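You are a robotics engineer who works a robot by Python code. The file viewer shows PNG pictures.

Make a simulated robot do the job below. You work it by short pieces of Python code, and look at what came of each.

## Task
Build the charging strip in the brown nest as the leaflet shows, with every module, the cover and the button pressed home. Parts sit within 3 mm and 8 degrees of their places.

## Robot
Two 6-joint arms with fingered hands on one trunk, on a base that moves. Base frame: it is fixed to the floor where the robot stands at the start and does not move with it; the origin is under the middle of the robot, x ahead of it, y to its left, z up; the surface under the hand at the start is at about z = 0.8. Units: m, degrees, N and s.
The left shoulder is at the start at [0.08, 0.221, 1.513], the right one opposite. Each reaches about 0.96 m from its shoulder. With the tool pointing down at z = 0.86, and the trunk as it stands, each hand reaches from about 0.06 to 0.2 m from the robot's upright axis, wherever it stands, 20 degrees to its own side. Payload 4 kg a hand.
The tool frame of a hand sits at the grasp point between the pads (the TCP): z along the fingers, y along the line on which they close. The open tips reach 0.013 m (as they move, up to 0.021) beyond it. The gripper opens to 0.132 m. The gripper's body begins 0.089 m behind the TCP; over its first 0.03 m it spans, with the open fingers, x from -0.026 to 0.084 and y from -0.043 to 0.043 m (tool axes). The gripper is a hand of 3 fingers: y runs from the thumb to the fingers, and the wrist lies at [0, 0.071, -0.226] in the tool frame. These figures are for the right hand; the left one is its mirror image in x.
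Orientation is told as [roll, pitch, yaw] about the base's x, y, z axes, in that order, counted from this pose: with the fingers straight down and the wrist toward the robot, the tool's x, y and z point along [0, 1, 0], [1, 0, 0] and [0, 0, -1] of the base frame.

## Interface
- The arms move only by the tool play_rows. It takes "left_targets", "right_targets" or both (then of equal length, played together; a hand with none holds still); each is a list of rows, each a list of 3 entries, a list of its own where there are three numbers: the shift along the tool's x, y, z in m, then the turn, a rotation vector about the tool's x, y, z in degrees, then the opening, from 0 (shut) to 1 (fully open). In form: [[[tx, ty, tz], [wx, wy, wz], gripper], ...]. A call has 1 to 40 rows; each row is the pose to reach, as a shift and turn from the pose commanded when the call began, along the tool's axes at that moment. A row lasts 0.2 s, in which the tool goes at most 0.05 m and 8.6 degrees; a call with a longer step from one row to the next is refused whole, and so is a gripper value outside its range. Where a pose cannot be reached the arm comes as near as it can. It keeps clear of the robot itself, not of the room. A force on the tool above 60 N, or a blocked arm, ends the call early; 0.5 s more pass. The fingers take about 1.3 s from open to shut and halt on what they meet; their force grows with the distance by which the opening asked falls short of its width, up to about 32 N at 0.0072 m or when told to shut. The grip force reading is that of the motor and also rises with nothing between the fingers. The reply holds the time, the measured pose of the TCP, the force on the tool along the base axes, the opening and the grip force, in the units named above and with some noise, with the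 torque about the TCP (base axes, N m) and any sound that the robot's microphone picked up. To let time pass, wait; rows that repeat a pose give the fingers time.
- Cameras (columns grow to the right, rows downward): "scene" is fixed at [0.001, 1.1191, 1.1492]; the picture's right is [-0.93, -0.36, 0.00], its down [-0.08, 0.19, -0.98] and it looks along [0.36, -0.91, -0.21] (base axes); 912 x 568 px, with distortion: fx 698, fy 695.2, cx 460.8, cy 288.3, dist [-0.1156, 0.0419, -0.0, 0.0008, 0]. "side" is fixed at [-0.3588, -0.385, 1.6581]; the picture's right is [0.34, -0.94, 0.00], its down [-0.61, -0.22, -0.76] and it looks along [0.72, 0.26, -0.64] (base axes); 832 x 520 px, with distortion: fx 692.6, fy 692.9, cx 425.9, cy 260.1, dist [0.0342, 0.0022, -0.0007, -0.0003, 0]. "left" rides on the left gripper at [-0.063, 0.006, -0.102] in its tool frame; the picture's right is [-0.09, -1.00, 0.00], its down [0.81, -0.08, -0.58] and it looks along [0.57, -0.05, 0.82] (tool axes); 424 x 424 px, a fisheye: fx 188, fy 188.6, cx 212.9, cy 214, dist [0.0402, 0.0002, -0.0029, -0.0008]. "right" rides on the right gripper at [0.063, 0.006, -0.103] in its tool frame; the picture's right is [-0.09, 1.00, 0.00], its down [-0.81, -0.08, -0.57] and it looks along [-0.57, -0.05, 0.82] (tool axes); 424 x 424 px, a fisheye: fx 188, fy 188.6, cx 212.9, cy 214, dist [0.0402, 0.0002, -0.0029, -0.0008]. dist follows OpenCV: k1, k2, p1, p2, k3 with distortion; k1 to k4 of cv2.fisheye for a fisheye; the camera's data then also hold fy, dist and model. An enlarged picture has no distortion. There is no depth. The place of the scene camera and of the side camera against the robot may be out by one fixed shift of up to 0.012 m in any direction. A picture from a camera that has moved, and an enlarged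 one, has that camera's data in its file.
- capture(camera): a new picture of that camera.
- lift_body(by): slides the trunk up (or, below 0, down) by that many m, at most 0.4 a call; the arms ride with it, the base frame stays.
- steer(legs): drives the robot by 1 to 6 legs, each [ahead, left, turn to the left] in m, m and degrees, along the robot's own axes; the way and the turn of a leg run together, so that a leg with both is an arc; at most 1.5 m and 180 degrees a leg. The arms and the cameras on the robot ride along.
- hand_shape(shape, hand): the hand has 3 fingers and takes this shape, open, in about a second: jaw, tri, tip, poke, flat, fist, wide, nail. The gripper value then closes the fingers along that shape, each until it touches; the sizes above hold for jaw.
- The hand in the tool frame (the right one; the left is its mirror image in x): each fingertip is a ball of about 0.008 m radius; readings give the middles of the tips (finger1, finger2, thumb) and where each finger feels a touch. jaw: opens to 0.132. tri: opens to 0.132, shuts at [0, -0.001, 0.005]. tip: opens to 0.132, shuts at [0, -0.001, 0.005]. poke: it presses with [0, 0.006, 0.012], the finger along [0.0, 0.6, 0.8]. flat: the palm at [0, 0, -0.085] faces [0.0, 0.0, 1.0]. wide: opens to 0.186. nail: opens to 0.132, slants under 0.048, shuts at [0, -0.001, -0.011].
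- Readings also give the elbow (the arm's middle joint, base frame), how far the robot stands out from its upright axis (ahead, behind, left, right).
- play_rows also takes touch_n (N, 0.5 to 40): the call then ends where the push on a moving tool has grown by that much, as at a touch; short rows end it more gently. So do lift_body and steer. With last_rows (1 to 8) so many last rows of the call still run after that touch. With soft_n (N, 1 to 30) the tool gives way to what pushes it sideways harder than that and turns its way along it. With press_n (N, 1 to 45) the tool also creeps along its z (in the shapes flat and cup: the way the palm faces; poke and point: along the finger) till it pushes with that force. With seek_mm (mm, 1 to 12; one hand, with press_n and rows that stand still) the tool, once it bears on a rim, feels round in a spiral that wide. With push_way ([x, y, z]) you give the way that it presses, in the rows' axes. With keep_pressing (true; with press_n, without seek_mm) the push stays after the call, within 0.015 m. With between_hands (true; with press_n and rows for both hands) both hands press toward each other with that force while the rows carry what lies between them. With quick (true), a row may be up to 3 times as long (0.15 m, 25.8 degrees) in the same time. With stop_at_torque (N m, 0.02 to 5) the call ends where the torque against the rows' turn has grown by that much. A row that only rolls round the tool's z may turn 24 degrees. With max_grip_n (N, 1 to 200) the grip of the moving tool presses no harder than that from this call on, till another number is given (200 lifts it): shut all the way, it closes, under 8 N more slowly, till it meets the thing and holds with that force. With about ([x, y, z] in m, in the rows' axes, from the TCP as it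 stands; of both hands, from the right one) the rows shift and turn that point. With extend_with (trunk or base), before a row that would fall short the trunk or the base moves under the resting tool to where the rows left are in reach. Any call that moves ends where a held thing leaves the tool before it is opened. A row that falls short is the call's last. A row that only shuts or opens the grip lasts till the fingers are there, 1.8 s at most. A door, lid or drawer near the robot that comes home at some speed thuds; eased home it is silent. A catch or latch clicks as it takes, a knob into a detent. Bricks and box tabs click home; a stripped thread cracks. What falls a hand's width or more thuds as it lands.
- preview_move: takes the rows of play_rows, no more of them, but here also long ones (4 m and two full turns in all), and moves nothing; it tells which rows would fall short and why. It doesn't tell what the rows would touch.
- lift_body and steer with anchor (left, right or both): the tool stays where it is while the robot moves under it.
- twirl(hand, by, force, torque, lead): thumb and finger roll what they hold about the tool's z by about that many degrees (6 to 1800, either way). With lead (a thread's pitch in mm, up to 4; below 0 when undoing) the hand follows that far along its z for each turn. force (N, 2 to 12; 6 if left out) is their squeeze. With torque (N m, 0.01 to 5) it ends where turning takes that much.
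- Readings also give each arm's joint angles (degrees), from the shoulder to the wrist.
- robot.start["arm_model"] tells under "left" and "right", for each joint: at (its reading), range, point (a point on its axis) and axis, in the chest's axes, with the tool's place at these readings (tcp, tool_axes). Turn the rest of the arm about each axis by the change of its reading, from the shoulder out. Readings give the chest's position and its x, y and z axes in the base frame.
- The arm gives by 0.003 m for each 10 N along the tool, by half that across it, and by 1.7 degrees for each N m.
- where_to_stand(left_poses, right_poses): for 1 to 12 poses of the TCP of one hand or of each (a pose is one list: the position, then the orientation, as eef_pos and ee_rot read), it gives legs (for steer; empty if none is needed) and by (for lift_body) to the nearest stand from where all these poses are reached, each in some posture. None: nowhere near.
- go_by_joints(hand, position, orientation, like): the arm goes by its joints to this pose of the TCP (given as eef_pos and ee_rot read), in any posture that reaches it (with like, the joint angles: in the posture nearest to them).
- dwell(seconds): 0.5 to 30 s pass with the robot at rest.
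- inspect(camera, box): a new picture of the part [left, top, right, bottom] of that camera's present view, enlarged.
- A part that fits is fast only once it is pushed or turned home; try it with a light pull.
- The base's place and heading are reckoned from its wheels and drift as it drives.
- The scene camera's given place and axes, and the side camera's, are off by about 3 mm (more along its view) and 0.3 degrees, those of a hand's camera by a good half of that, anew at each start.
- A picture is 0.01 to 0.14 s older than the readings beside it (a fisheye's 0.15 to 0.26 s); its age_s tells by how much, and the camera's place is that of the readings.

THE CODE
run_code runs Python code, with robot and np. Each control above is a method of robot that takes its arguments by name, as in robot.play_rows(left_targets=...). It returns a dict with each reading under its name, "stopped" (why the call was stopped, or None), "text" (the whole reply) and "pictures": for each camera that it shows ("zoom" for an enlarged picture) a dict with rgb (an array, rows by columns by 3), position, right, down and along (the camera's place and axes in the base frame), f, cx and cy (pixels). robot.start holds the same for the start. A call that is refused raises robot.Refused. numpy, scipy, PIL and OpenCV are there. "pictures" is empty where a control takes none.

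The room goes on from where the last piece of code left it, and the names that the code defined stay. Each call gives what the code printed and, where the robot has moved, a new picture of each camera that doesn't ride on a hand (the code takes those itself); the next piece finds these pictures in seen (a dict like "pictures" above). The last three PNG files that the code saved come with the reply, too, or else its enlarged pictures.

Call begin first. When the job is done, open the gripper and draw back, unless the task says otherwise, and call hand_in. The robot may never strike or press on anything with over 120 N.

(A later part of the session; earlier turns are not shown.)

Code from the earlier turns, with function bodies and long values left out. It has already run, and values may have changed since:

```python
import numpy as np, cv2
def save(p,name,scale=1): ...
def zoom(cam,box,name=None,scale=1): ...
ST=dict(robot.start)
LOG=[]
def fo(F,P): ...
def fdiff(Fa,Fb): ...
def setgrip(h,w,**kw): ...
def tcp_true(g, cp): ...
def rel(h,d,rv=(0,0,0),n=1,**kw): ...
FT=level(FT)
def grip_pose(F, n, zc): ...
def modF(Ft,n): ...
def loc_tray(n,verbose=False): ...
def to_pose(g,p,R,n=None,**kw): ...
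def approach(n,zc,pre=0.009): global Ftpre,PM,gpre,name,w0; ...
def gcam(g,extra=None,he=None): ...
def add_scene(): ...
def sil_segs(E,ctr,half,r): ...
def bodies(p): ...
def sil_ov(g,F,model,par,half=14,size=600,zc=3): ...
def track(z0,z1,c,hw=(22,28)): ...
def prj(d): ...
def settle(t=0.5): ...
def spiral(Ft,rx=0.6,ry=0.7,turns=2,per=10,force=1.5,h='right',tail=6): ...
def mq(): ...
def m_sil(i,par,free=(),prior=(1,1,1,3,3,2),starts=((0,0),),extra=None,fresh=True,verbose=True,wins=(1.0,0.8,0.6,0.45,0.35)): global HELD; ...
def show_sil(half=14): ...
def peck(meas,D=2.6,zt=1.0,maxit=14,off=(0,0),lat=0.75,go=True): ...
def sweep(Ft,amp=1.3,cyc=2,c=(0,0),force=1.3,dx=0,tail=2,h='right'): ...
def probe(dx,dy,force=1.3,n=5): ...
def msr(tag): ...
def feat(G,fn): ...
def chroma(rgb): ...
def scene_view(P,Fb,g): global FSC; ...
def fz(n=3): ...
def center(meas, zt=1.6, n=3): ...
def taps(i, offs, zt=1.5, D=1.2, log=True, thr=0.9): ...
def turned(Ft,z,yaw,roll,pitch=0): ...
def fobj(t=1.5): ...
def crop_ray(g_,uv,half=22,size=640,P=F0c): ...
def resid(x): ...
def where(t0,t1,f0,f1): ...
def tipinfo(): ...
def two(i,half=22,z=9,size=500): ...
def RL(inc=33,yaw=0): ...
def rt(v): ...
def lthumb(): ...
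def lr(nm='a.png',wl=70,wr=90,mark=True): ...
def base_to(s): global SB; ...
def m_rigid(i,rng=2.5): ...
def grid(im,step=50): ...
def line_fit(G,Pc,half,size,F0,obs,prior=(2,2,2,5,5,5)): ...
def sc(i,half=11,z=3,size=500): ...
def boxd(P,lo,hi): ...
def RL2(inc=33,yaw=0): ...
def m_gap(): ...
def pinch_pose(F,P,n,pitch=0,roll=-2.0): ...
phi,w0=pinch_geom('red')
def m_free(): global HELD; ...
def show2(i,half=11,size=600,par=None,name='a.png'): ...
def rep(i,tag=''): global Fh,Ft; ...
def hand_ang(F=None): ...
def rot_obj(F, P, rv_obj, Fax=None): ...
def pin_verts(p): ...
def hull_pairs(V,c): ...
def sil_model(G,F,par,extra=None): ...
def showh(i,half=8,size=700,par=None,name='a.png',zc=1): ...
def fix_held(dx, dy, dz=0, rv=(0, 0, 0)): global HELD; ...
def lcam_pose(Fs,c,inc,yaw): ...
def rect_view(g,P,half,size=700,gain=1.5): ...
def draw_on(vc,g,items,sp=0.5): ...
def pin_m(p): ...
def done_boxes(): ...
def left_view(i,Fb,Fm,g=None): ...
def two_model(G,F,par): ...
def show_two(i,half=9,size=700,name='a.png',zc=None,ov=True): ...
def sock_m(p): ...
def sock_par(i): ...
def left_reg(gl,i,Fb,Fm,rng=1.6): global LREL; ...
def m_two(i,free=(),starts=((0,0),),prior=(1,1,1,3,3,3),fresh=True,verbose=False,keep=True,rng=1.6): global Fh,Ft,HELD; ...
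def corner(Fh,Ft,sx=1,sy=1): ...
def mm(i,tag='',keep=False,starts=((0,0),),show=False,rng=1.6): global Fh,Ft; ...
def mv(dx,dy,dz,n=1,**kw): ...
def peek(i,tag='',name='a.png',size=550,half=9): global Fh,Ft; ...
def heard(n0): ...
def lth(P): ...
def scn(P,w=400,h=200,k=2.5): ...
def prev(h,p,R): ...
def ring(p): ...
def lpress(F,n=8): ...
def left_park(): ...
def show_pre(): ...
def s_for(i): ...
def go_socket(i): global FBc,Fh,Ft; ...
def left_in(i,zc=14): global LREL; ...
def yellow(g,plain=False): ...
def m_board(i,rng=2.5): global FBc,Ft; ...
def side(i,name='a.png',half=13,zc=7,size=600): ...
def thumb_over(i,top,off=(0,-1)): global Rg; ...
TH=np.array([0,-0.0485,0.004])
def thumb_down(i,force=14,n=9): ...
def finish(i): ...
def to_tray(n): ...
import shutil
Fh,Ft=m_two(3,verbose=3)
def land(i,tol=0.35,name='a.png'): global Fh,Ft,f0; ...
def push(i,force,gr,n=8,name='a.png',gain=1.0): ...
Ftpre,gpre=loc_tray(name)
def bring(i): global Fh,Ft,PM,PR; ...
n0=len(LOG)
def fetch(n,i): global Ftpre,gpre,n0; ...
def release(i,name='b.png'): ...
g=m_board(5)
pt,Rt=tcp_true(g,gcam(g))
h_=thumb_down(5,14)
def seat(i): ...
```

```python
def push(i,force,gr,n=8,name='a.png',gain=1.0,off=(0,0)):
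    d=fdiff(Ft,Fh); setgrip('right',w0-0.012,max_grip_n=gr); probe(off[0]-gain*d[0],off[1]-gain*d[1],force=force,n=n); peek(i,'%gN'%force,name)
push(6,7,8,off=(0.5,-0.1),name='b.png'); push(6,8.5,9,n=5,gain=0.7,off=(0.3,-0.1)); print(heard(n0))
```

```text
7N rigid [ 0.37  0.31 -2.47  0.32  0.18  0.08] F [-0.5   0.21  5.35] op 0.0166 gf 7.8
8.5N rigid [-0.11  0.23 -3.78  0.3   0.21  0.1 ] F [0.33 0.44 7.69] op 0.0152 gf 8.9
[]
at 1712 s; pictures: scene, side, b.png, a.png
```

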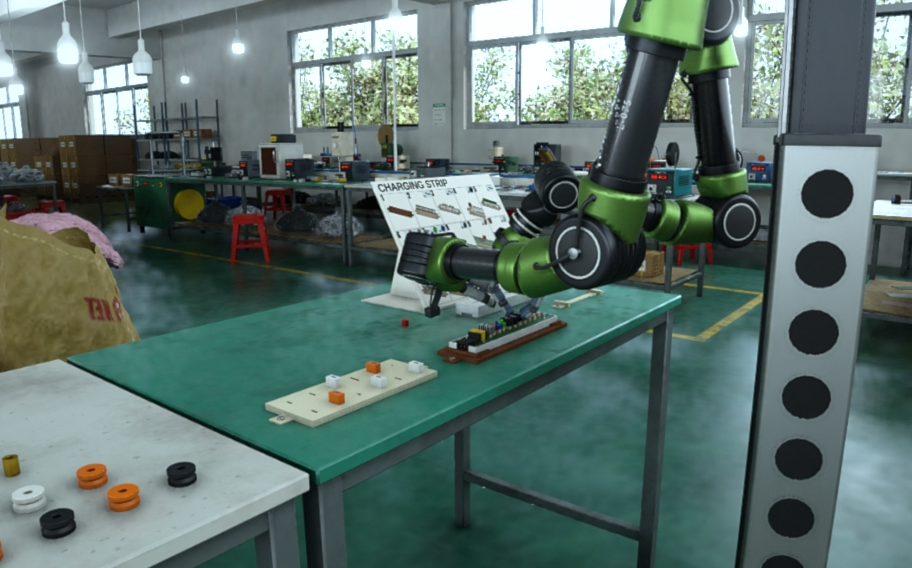

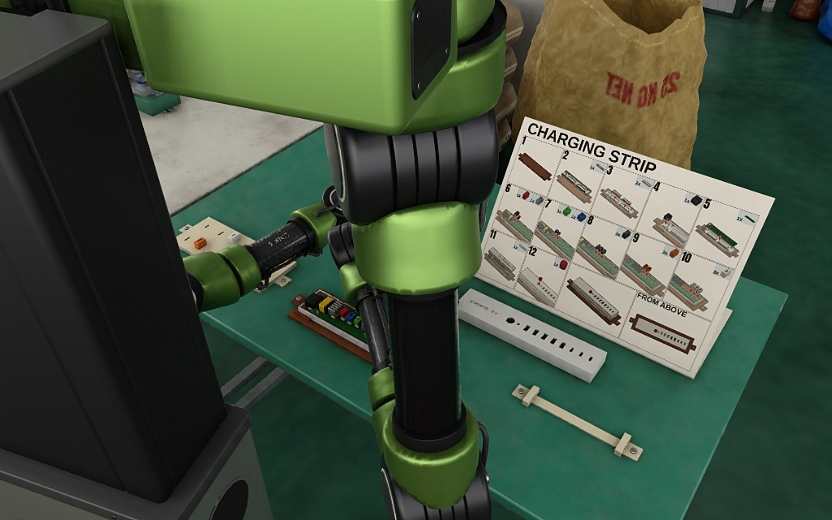

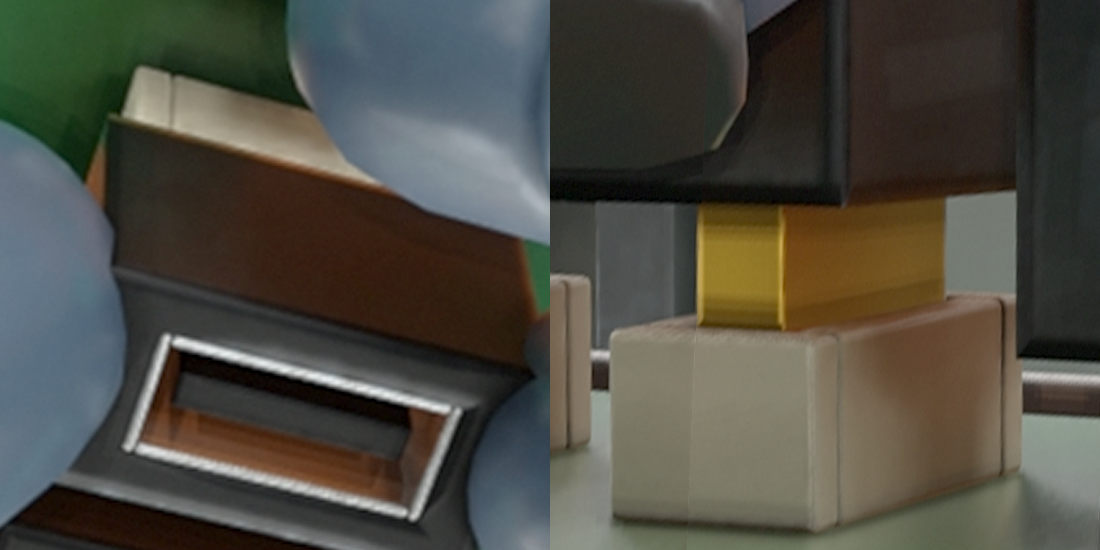

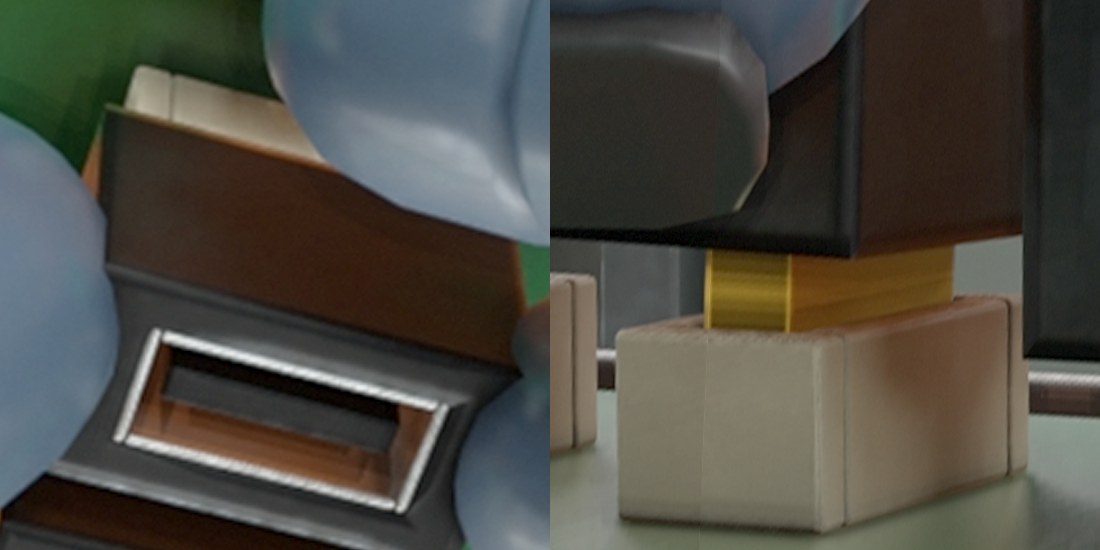

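```python
seat(6)
```

```text
open rigid [ 0.34  0.46 -2.45  0.29  0.08  0.09] F [0.14 0.04 0.22] op 0.0254 gf 0.2
[]
thumb at [ 0.1 -7.  29.1] inl 0.82 [ -52.  -20.    0.  129.  -37.  -92. -119.]
STOPPED: stopped in row 5 (right hand): the force on the tool changed by as much as was asked; the commanded pose now lies on the row's line, as far along as the tool go
  >> heard: snap
sank 4.8 F [-1.3, -0.5, 15.3] ['snap']
['snap']
at 1731 s; pictures: scene, side, c.png, a.png, b.png
```

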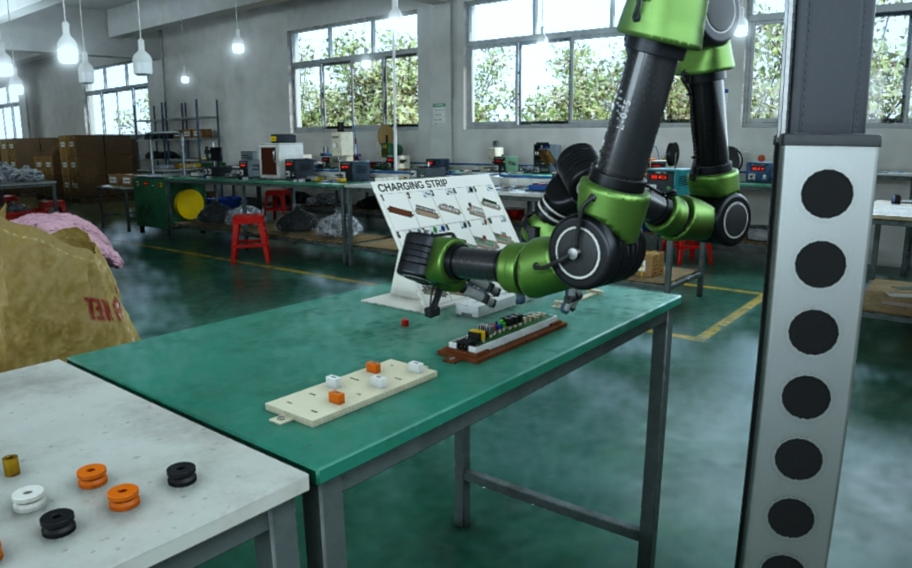

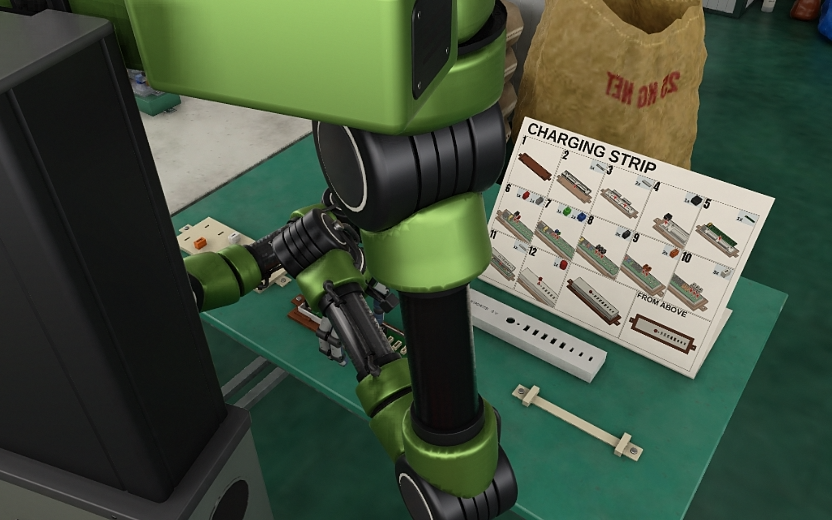

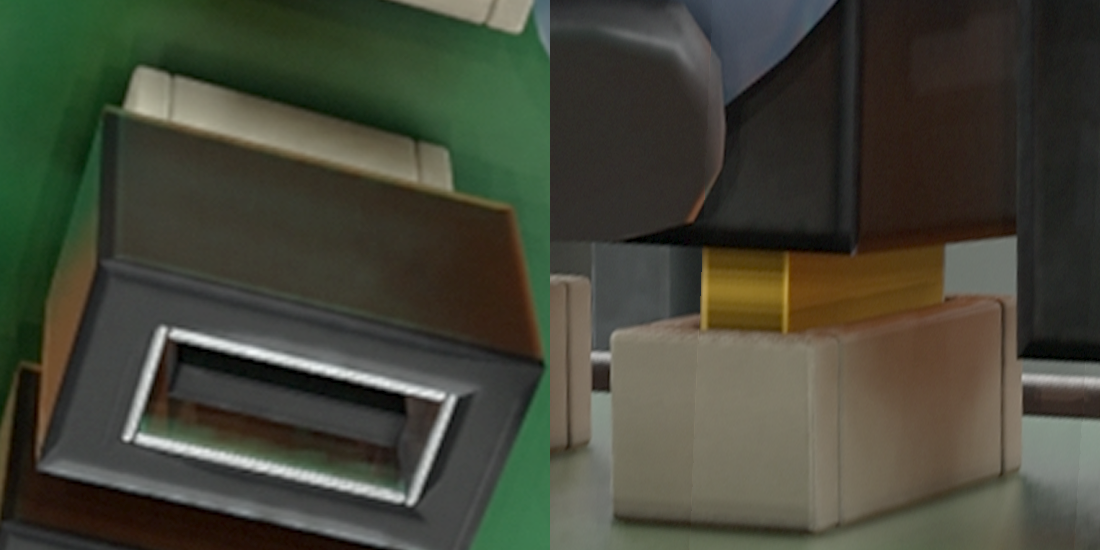

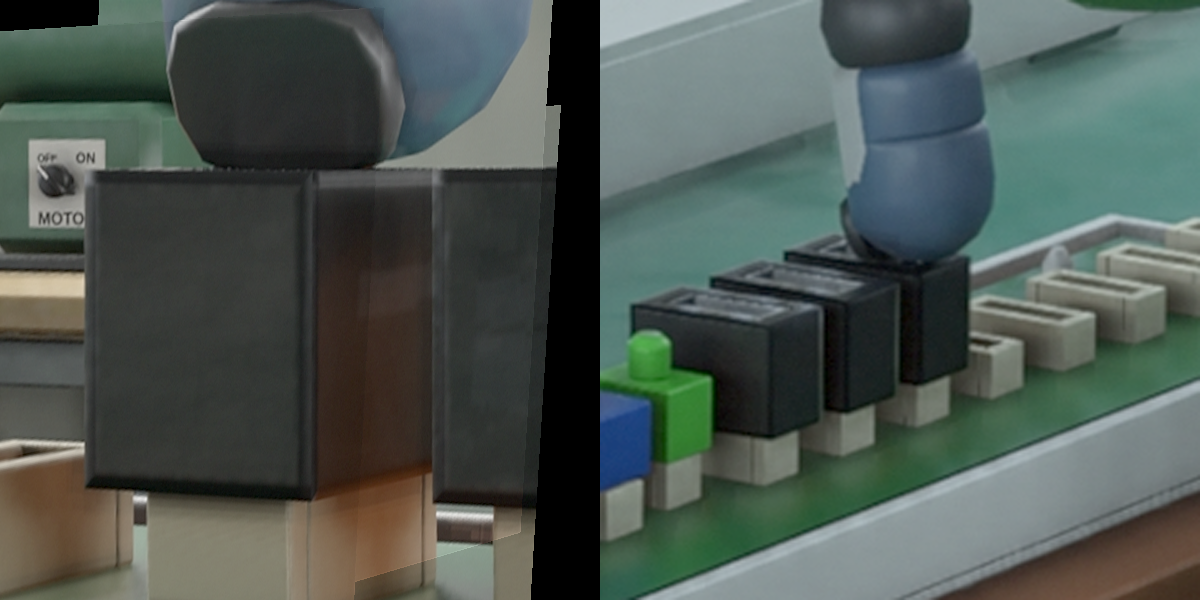

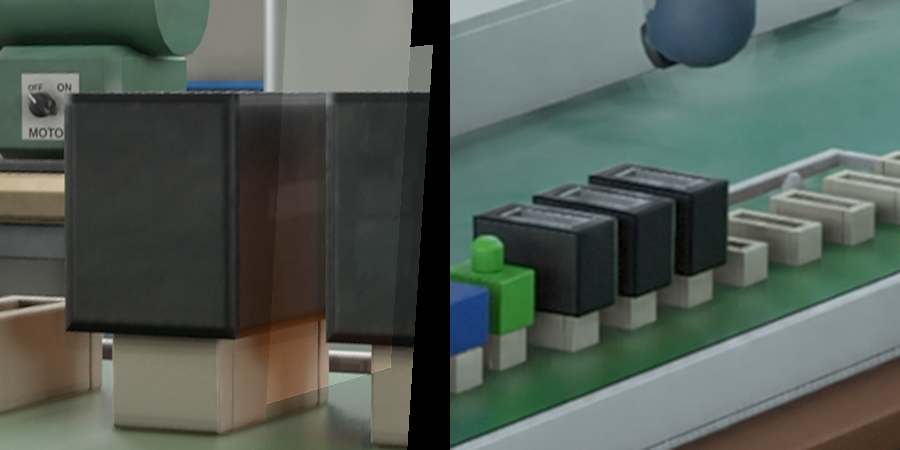

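```python
z1=zoom('side',[548,200,688,288]); z2=zoom('side',[625,228,765,316]); z3=zoom('side',[485,235,625,323]); z4=zoom('side',[590,285,730,373])
save(np.vstack([np.hstack([z1['rgb'],z2['rgb']]),np.hstack([z3['rgb'],z4['rgb']])]),'a.png')
```

```text
at 1731 s; pictures: a.png
```

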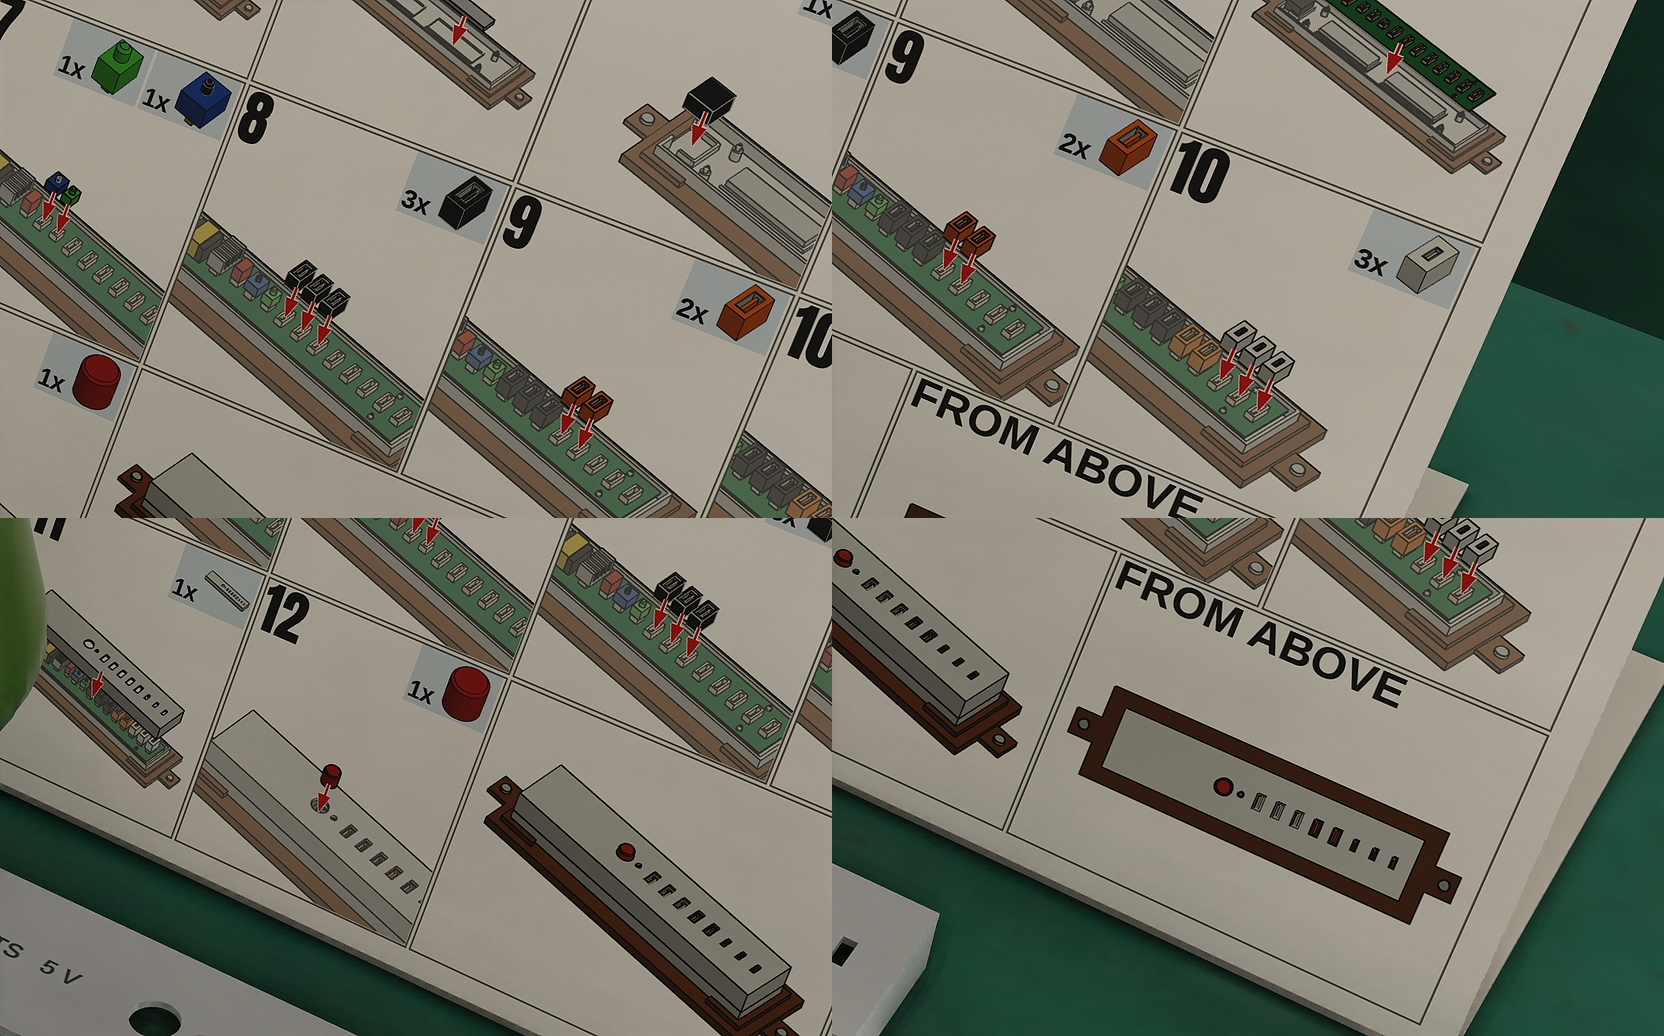

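```python
fetch('orange0',7)
```

```text
base [0.0364, 0.1259, -0.6]
tray [ 1.8  1.6  0.3  0.1 -0.1 -0.4] 0.62
tcp err (obj axes) [-0.61 -0.43  0.72] 0.59
right [0.4849 0.2363 0.8276] [-0.1, -0.3, -175.8] F [0.3, 0.3, 0.1] M [-0.03, 0.0, 0.01] op 0.0282 gf 0.1 q [-47.6, 9.8, 0.0, 93.9, -26.9, -74.1, -136.3] ch [0.0354, 0.1284, 1.3734]
  pos [0.4851 0.2364 0.8278] F [-0.1, -0.5, 0.8] M [0.01, 0.02, 0.02] op 0.0176 gf 3.0 touch [None, [-0.0096, 0.0104, 0.0061], [-0.0031, -0.0081, 0.0038]]
  pos [0.4838 0.2357 0.84  ] F [0.2, 0.4, -0.5] M [-0.06, 0.01, 0.02] op 0.0175 gf 2.8 touch [None, [-0.009, 0.0102, 0.0055], [-0.0032, -0.0093, 0.0044]]
in hand vs nominal [ 0.11 -0.77 -0.36  3.54 -0.19 -1.37] inl 0.96
   op 0.0175 gf 2.9 [[12.0, 15.5, 4.2], [-11.8, 16.3, 4.8], [0.6, -16.4, 3.4]] [None, [-0.0088, 0.0097, 0.0063], [-0.0036, -0.0086, 0.0035]] [-0.05, 0.25, -0.13]
base [-0.0022, 0.0072, -0.8]
hover [ 0.58  1.09 19.03 -0.02 -0.04  0.02] 0.83
right [ 0.3488 -0.0756  0.8694] [-1.2, -3.4, -174.6] F [-0.8, 0.2, -1.0] M [-0.01, 0.01, 0.02] op 0.0175 gf 2.8 q [-31.9, -18.2, 0.0, 130.4, -14.4, -78.4, -155.1] ch [0.0011, 0.0054, 1.3735]
left [ 0.4301 -0.1512  0.8551] [62.3, 0.3, 148.0] F [-0.8, 0.0, -0.7] M [0.01, -0.01, -0.02] op 0.0106 gf 0.0 q [-22.8, 7.4, 0.0, 81.2, -113.9, 56.9, -6.6] ch [0.0025, 0.0046, 1.3741]
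    336 [209, 218] 0.85 0.051 [ 0.27 -0.9   7.37 -0.6   0.01 -0.32] [0.02 0.04 0.02 0.22 0.16 0.16] {}
    336 [209, 218] 0.85 0.051 [ 0.27 -0.9   7.37 -0.6   0.01 -0.31] [0.02 0.04 0.02 0.22 0.16 0.16] {}
    336 [209, 218] 0.85 0.052 [ 0.27 -0.9   7.37 -0.6   0.02 -0.32] [0.02 0.04 0.02 0.22 0.16 0.16] {}
  aligned 2 [-0.05  0.24  1.37  0.04 -0.16  0.17]
landed rigid [-0.32 -0.01 -0.3   0.07 -0.08  0.21] F [-0.19  0.26  1.76] op 0.0177 gf 3.2
at 1786 s; pictures: scene, side, b.png, c.png, a.png
```

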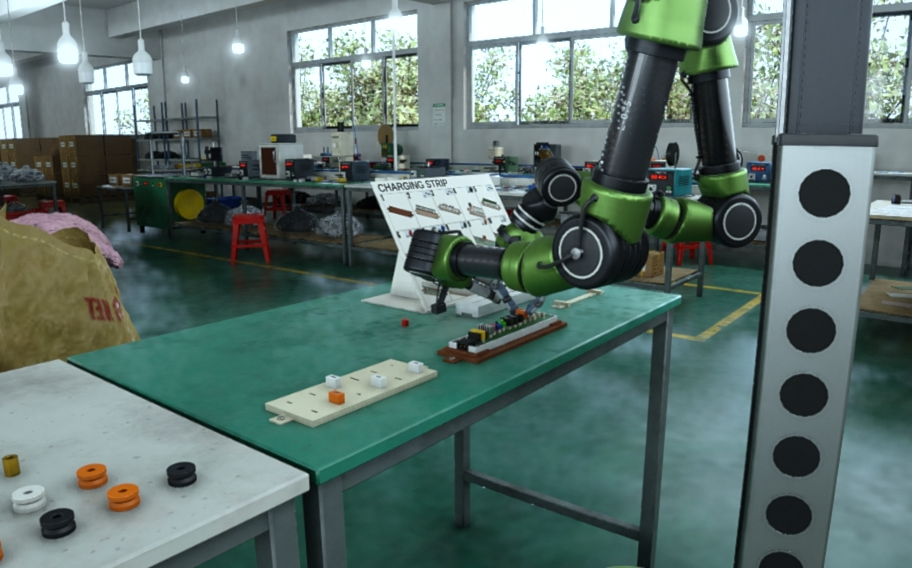

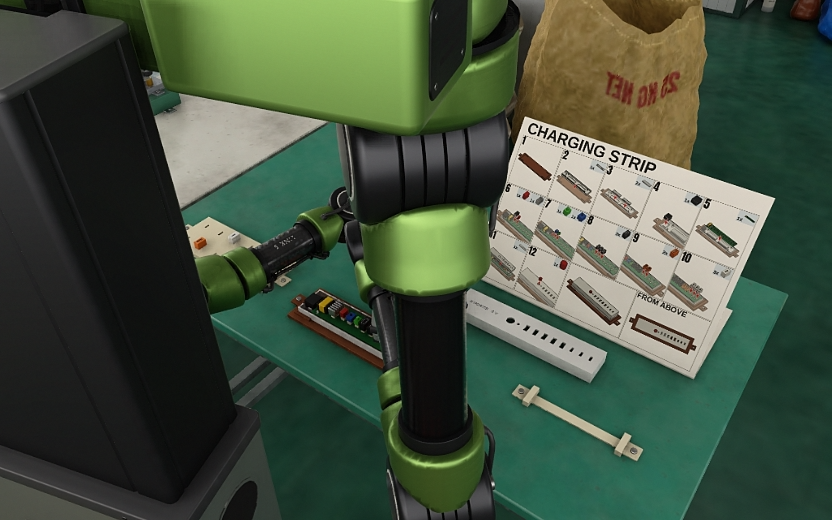

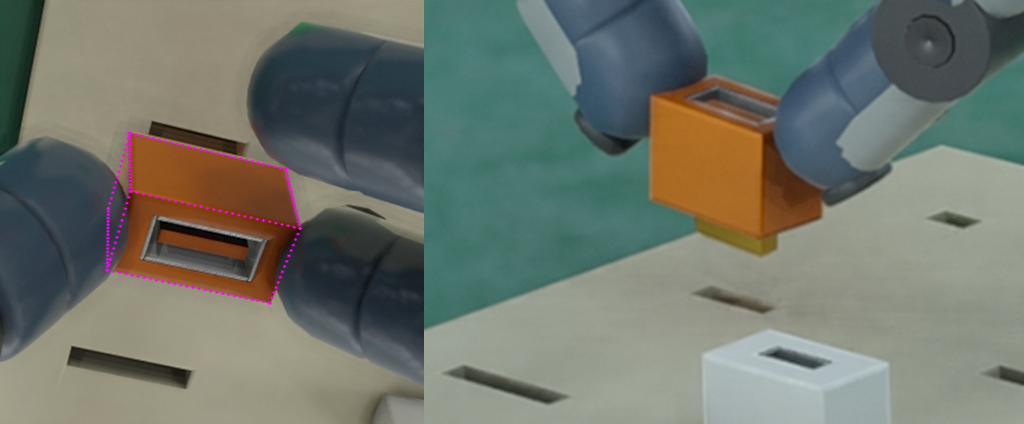

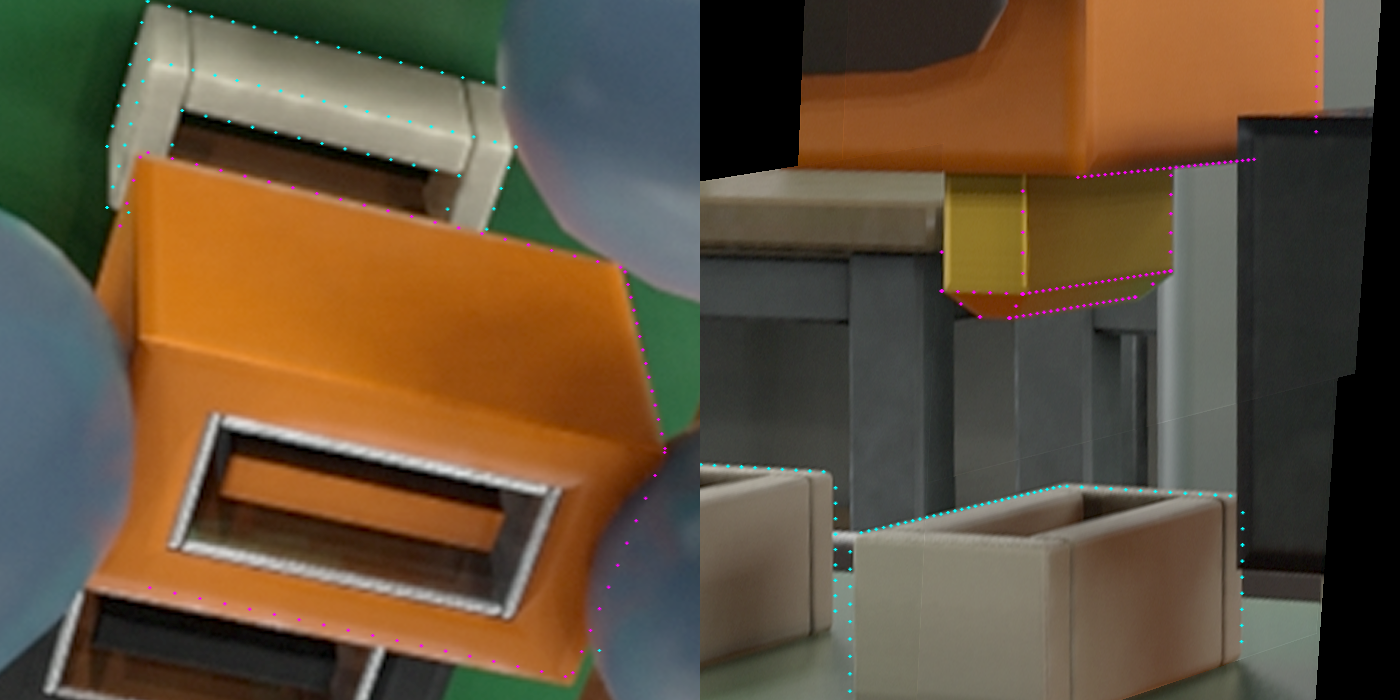

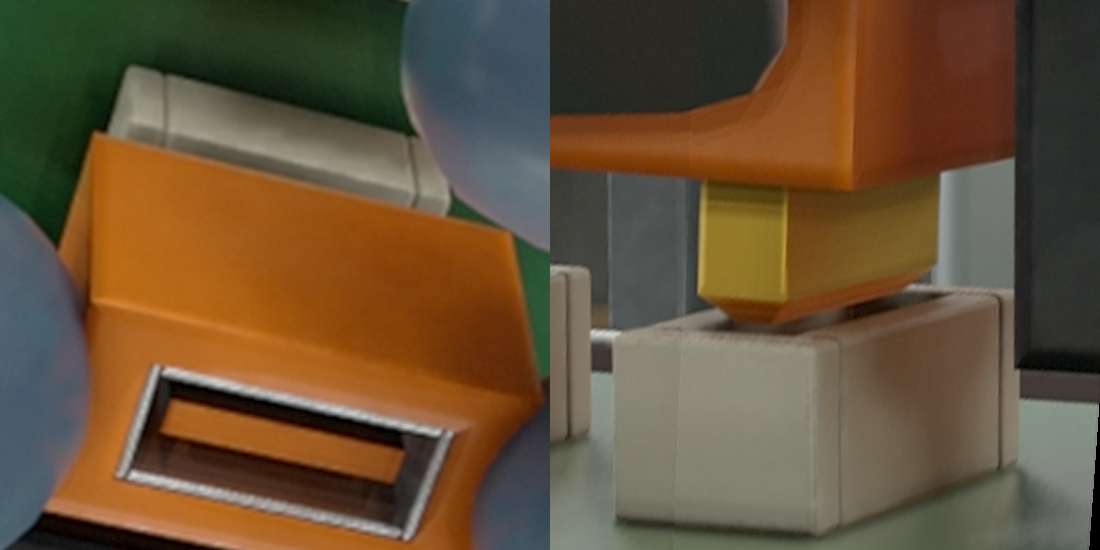

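```python
def finish_mod(i,off=(0.2,-0.1)):
    push(i,7,8,off=off,name='b.png'); push(i,8.5,9,n=5,gain=0.7,off=(0.15,-0.1),name='d.png'); d=fdiff(Ft,Fh)
    assert -5.6<d[2]<-3.1 and np.abs(d[:2]).max()<1.0 and ST['right_opening']>0.013, d
    seat(i)
finish_mod(7)
```

```text
7N rigid [-0.01  0.44 -3.2  -0.01  0.07  0.16] F [-0.19 -0.13  5.01] op 0.0143 gf 7.7
8.5N rigid [ 0.05  0.25 -4.13  0.26  0.24  0.08] F [-0.25  0.75  7.47] op 0.0147 gf 9.3
open rigid [-0.2   0.23 -3.04  0.04 -0.04  0.11] F [0.12 0.01 0.22] op 0.0252 gf 0.1
[]
thumb at [ 0.6 -6.7 29.5] inl 0.79 [ -52.  -21.    0.  131.  -37.  -92. -118.]
STOPPED: stopped in row 5 (right hand): the force on the tool changed by as much as was asked; the commanded pose now lies on the row's line, as far along as the tool go
  >> heard: snap
sank 4.5 F [-1.9, 0.3, 13.6] ['snap']
['snap']
at 1814 s; pictures: scene, side, c.png, a.png, b.png
```

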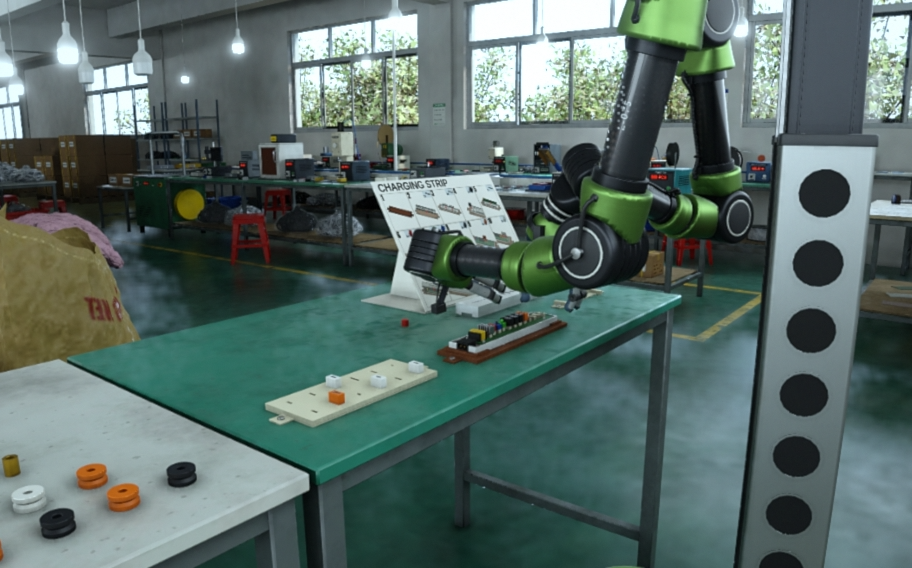

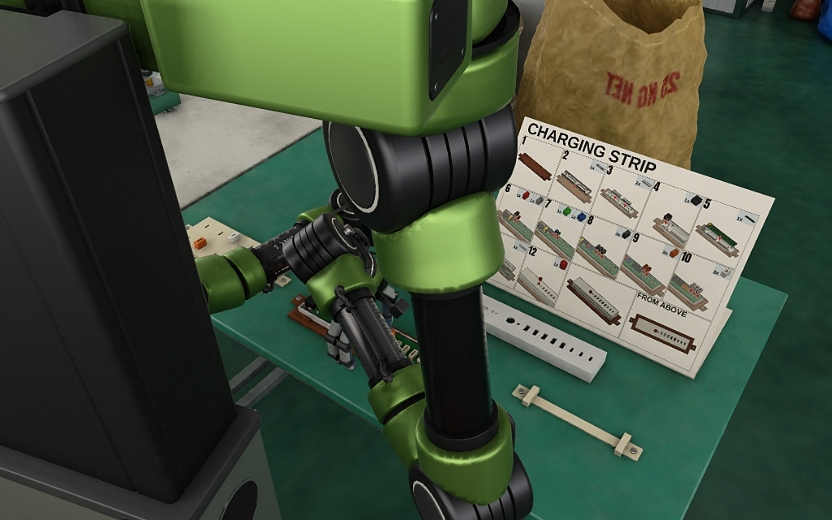

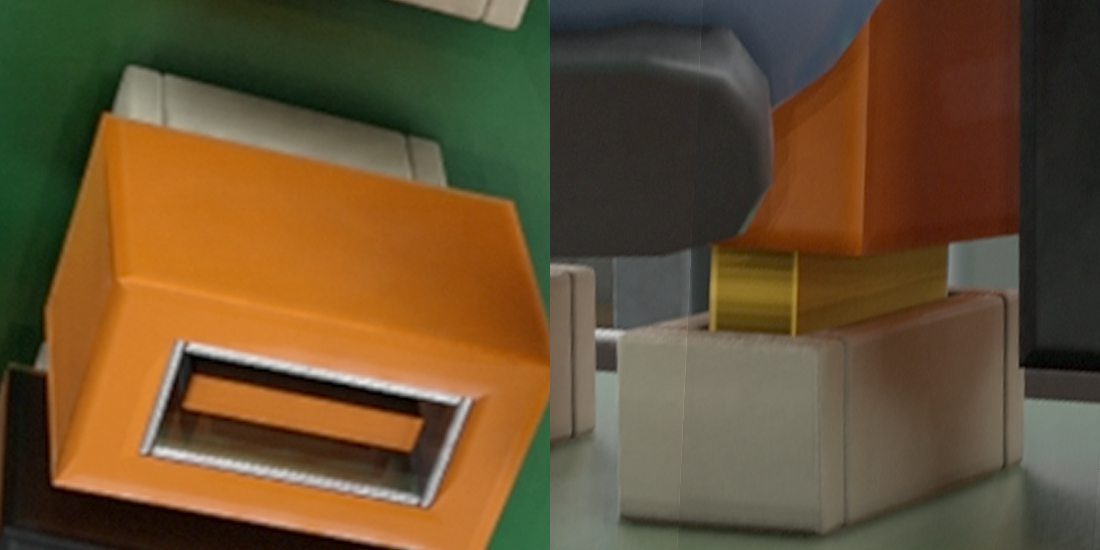

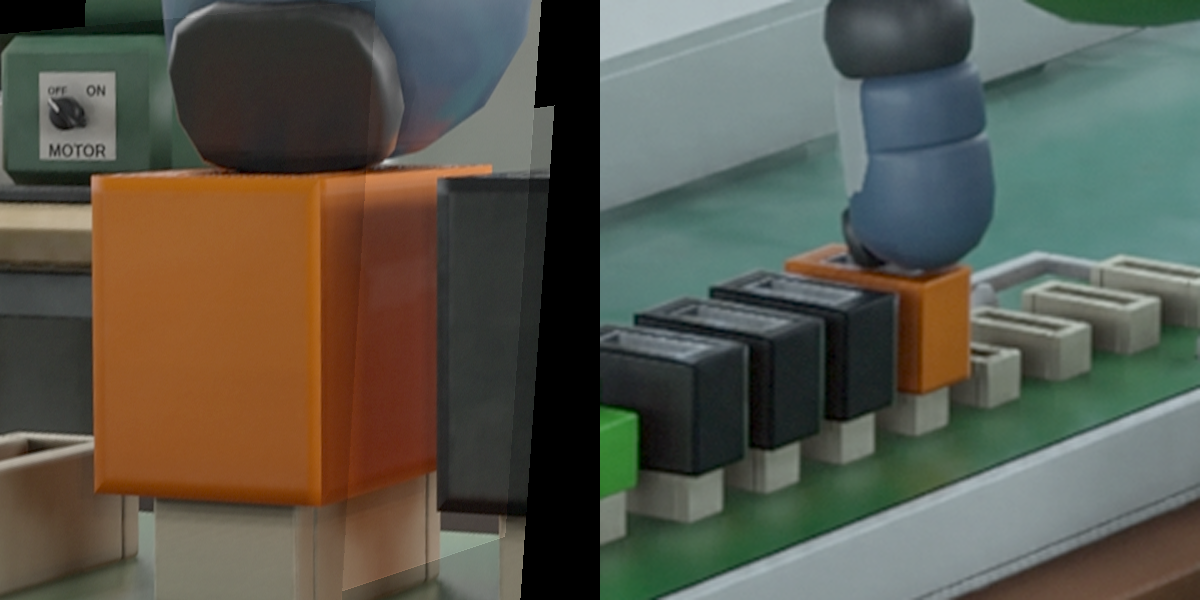

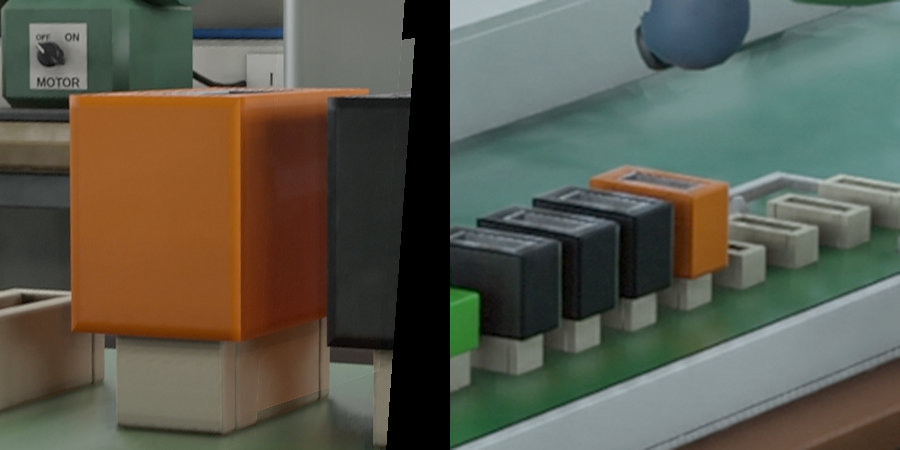

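```python
fetch('orange1',8)
```

```text
base [0.0463, 0.1468, -0.5]
tray [ 1.7  3.3  0.7 -0.  -0.1 -0.5] 0.83
tcp err (obj axes) [-0.13  1.64  0.84] 0.87
right [0.4749 0.366  0.8283] [-0.3, 0.1, -175.8] F [-0.3, -0.3, 0.3] M [0.03, -0.01, -0.03] op 0.0272 gf 0.1 q [-57.8, 21.6, 0.0, 77.4, -32.1, -74.5, -124.8] ch [0.0466, 0.1464, 1.3736]
Traceback (most recent call last):
  File "code243", line 1, in <module>
    fetch('orange1',8)
    ~~~~~^^^^^^^^^^^^^
  File "code231", line 4, in fetch
    p,R=grip_pose(modF(Ftpre,n),n,12.3); pt,Rt=tcp_true(gpre,gcam(gpre)); e=Ftpre[1].T@(pt-p)*1e3; assert np.abs(e).max()<1.3 and gpre['inf']['inl']>0.45, (e,gpre['inf']['inl'])
                                                                                                          ^^^^^^^^^^^^^^^^^^^^^^^^^^^^^^^^^^^^^^^^^^^^^^^
AssertionError: (array([-0.1266,  1.6418,  0.8443]), np.float64(0.8715953307392996))
at 1836 s; pictures: scene, side, 6200_zoom.png, 6201_zoom.png, 6202_zoom.png
```

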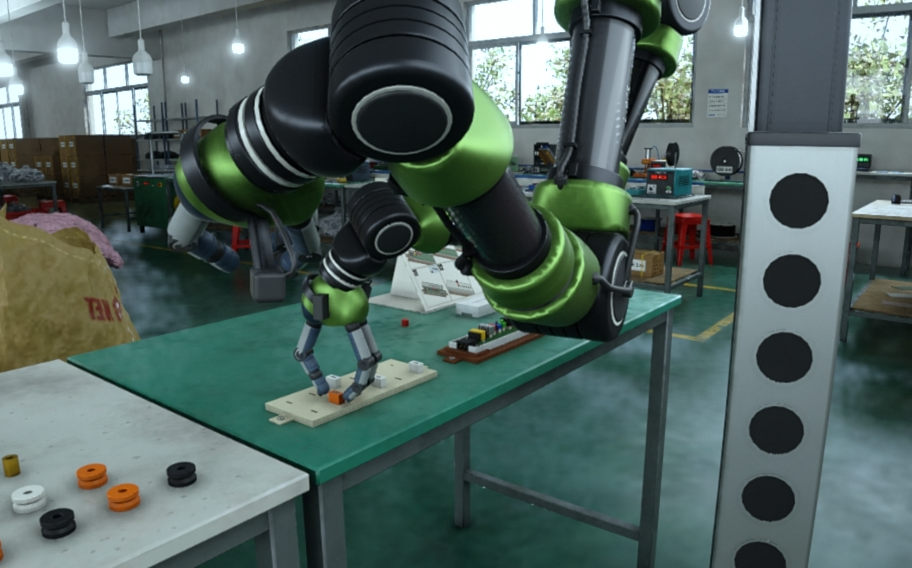

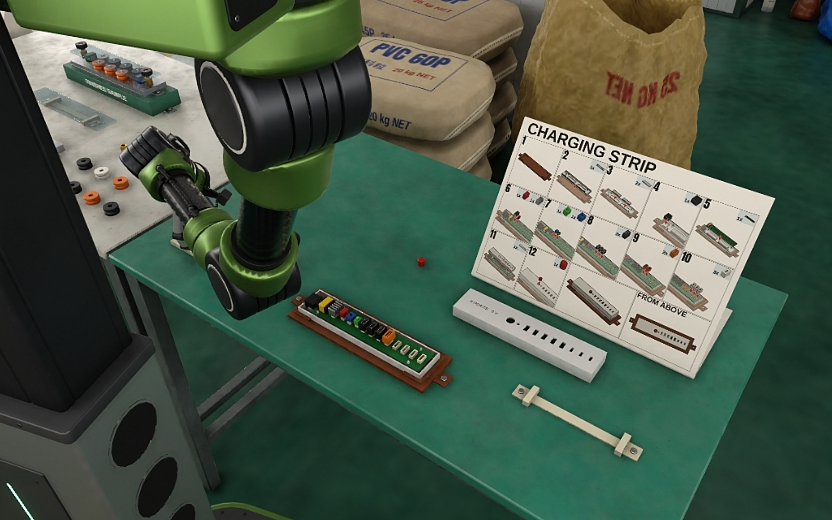

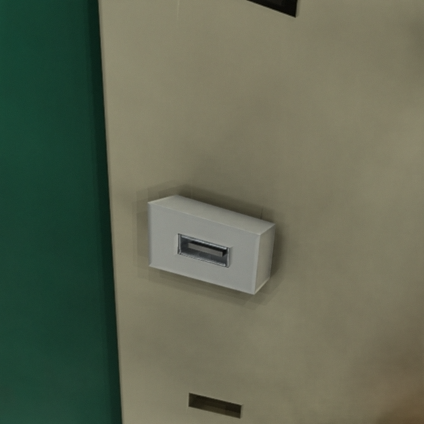

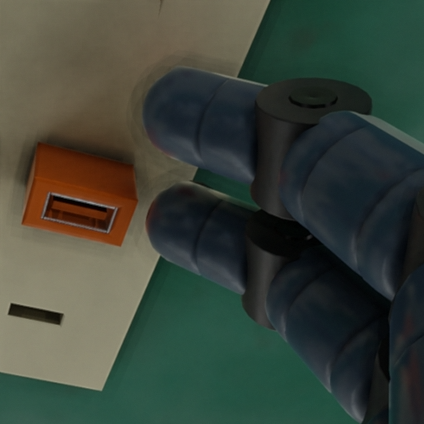

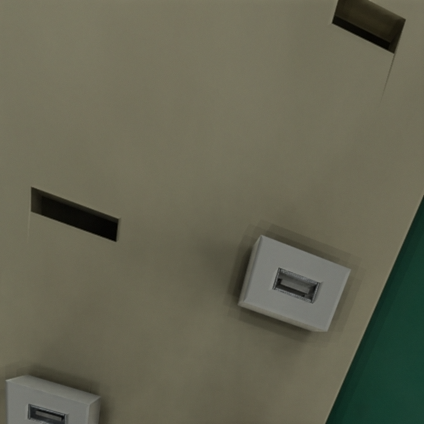

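```python
def fetch2(n,i):
    global Ftpre,gpre,n0
    for k in range(4):
        p,R=grip_pose(modF(Ftpre,n),n,12.3); pt,Rt=tcp_true(gpre,gcam(gpre)); e=Ftpre[1].T@(pt-p)*1e3; print('  grip err',e.round(2),round(gpre['inf']['inl'],2))
        if np.abs(e).max()<0.9: break
        to_pose(gpre,p,R); Ftpre,gpre=loc_tray(n)
    assert np.abs(e).max()<1.3 and gpre['inf']['inl']>0.45
    bring(i); shutil.copy('a.png','c.png'); d=fdiff(Ft,Fh); assert m_two.inl>0.75 and np.abs(d[3:]).max()<7, d
    n0=len(LOG); return land(i)
def fetch(n,i): to_tray(n); approach(n,12.3); return fetch2(n,i)
FT=(FT[0]+FT[1]@np.array([1.5,2.0,0])*1e-3,Ftpre[1])
fetch2('orange1',8)
```

```text
grip err [-0.13  1.64  0.84] 0.87
  grip err [-0.21 -0.77  0.02] 0.86
  pos [0.4727 0.3663 0.827 ] F [1.1, -0.3, 0.3] M [-0.01, -0.05, -0.01] op 0.015 gf 4.3 touch [None, [-0.0089, 0.0104, 0.0046], [-0.0027, -0.009, 0.005]]
  pos [0.4718 0.3656 0.8391] F [0.0, -0.9, 0.4] M [-0.03, -0.02, 0.02] op 0.0142 gf 2.5 touch [None, [-0.0092, 0.0102, 0.0057], [-0.0031, -0.009, 0.0059]]
in hand vs nominal [ 0.24 -1.09 -0.06  3.46  0.49 -0.86] inl 0.96
   op 0.0142 gf 3.1 [[11.3, 14.3, 5.2], [-12.0, 16.0, 6.3], [-0.1, -15.3, 3.5]] [None, [-0.0091, 0.0099, 0.0053], [-0.0034, -0.0079, 0.0042]] [-0.36, 0.16, -0.3]
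base [-0.0065, -0.005, -0.6]
hover [ 0.76  0.25 18.35  0.06  0.06 -0.26] 0.81
right [ 0.3424 -0.0924  0.8685] [-0.8, -3.2, -175.2] F [0.5, 0.6, -0.2] M [0.0, 0.03, -0.01] op 0.0142 gf 2.8 q [-31.9, -19.1, 0.0, 130.7, -15.3, -77.8, -154.4] ch [-0.0025, -0.006, 1.3726]
left [ 0.4255 -0.1684  0.8559] [61.9, 0.1, 147.9] F [0.6, 0.1, 0.2] M [-0.02, -0.01, -0.03] op 0.0106 gf 0.0 q [-23.5, 7.9, 0.0, 81.0, -114.5, 56.8, -6.0] ch [-0.0025, -0.0069, 1.3742]
    347 [191, 222] 0.89 0.042 [-0.24 -0.29  7.85  1.29  0.1  -1.21] [0.02 0.04 0.02 0.23 0.16 0.16] {}
    336 [185, 222] 0.89 0.049 [-0.34 -0.33  7.87  1.37 -0.01 -0.09] [0.02 0.04 0.02 0.23 0.19 0.18] {}
    328 [186, 219] 0.86 0.044 [-0.34 -0.34  7.87  1.29  0.05 -0.19] [0.02 0.04 0.02 0.23 0.18 0.17] {}
  aligned 1 [ 0.04 -0.11  2.61  0.06 -0.19 -0.15]
landed rigid [ 0.32 -0.36  0.37  0.25 -0.15 -0.17] F [0.22 0.55 1.59] op 0.0147 gf 2.6
at 1871 s; pictures: scene, side, b.png, c.png, a.png
```

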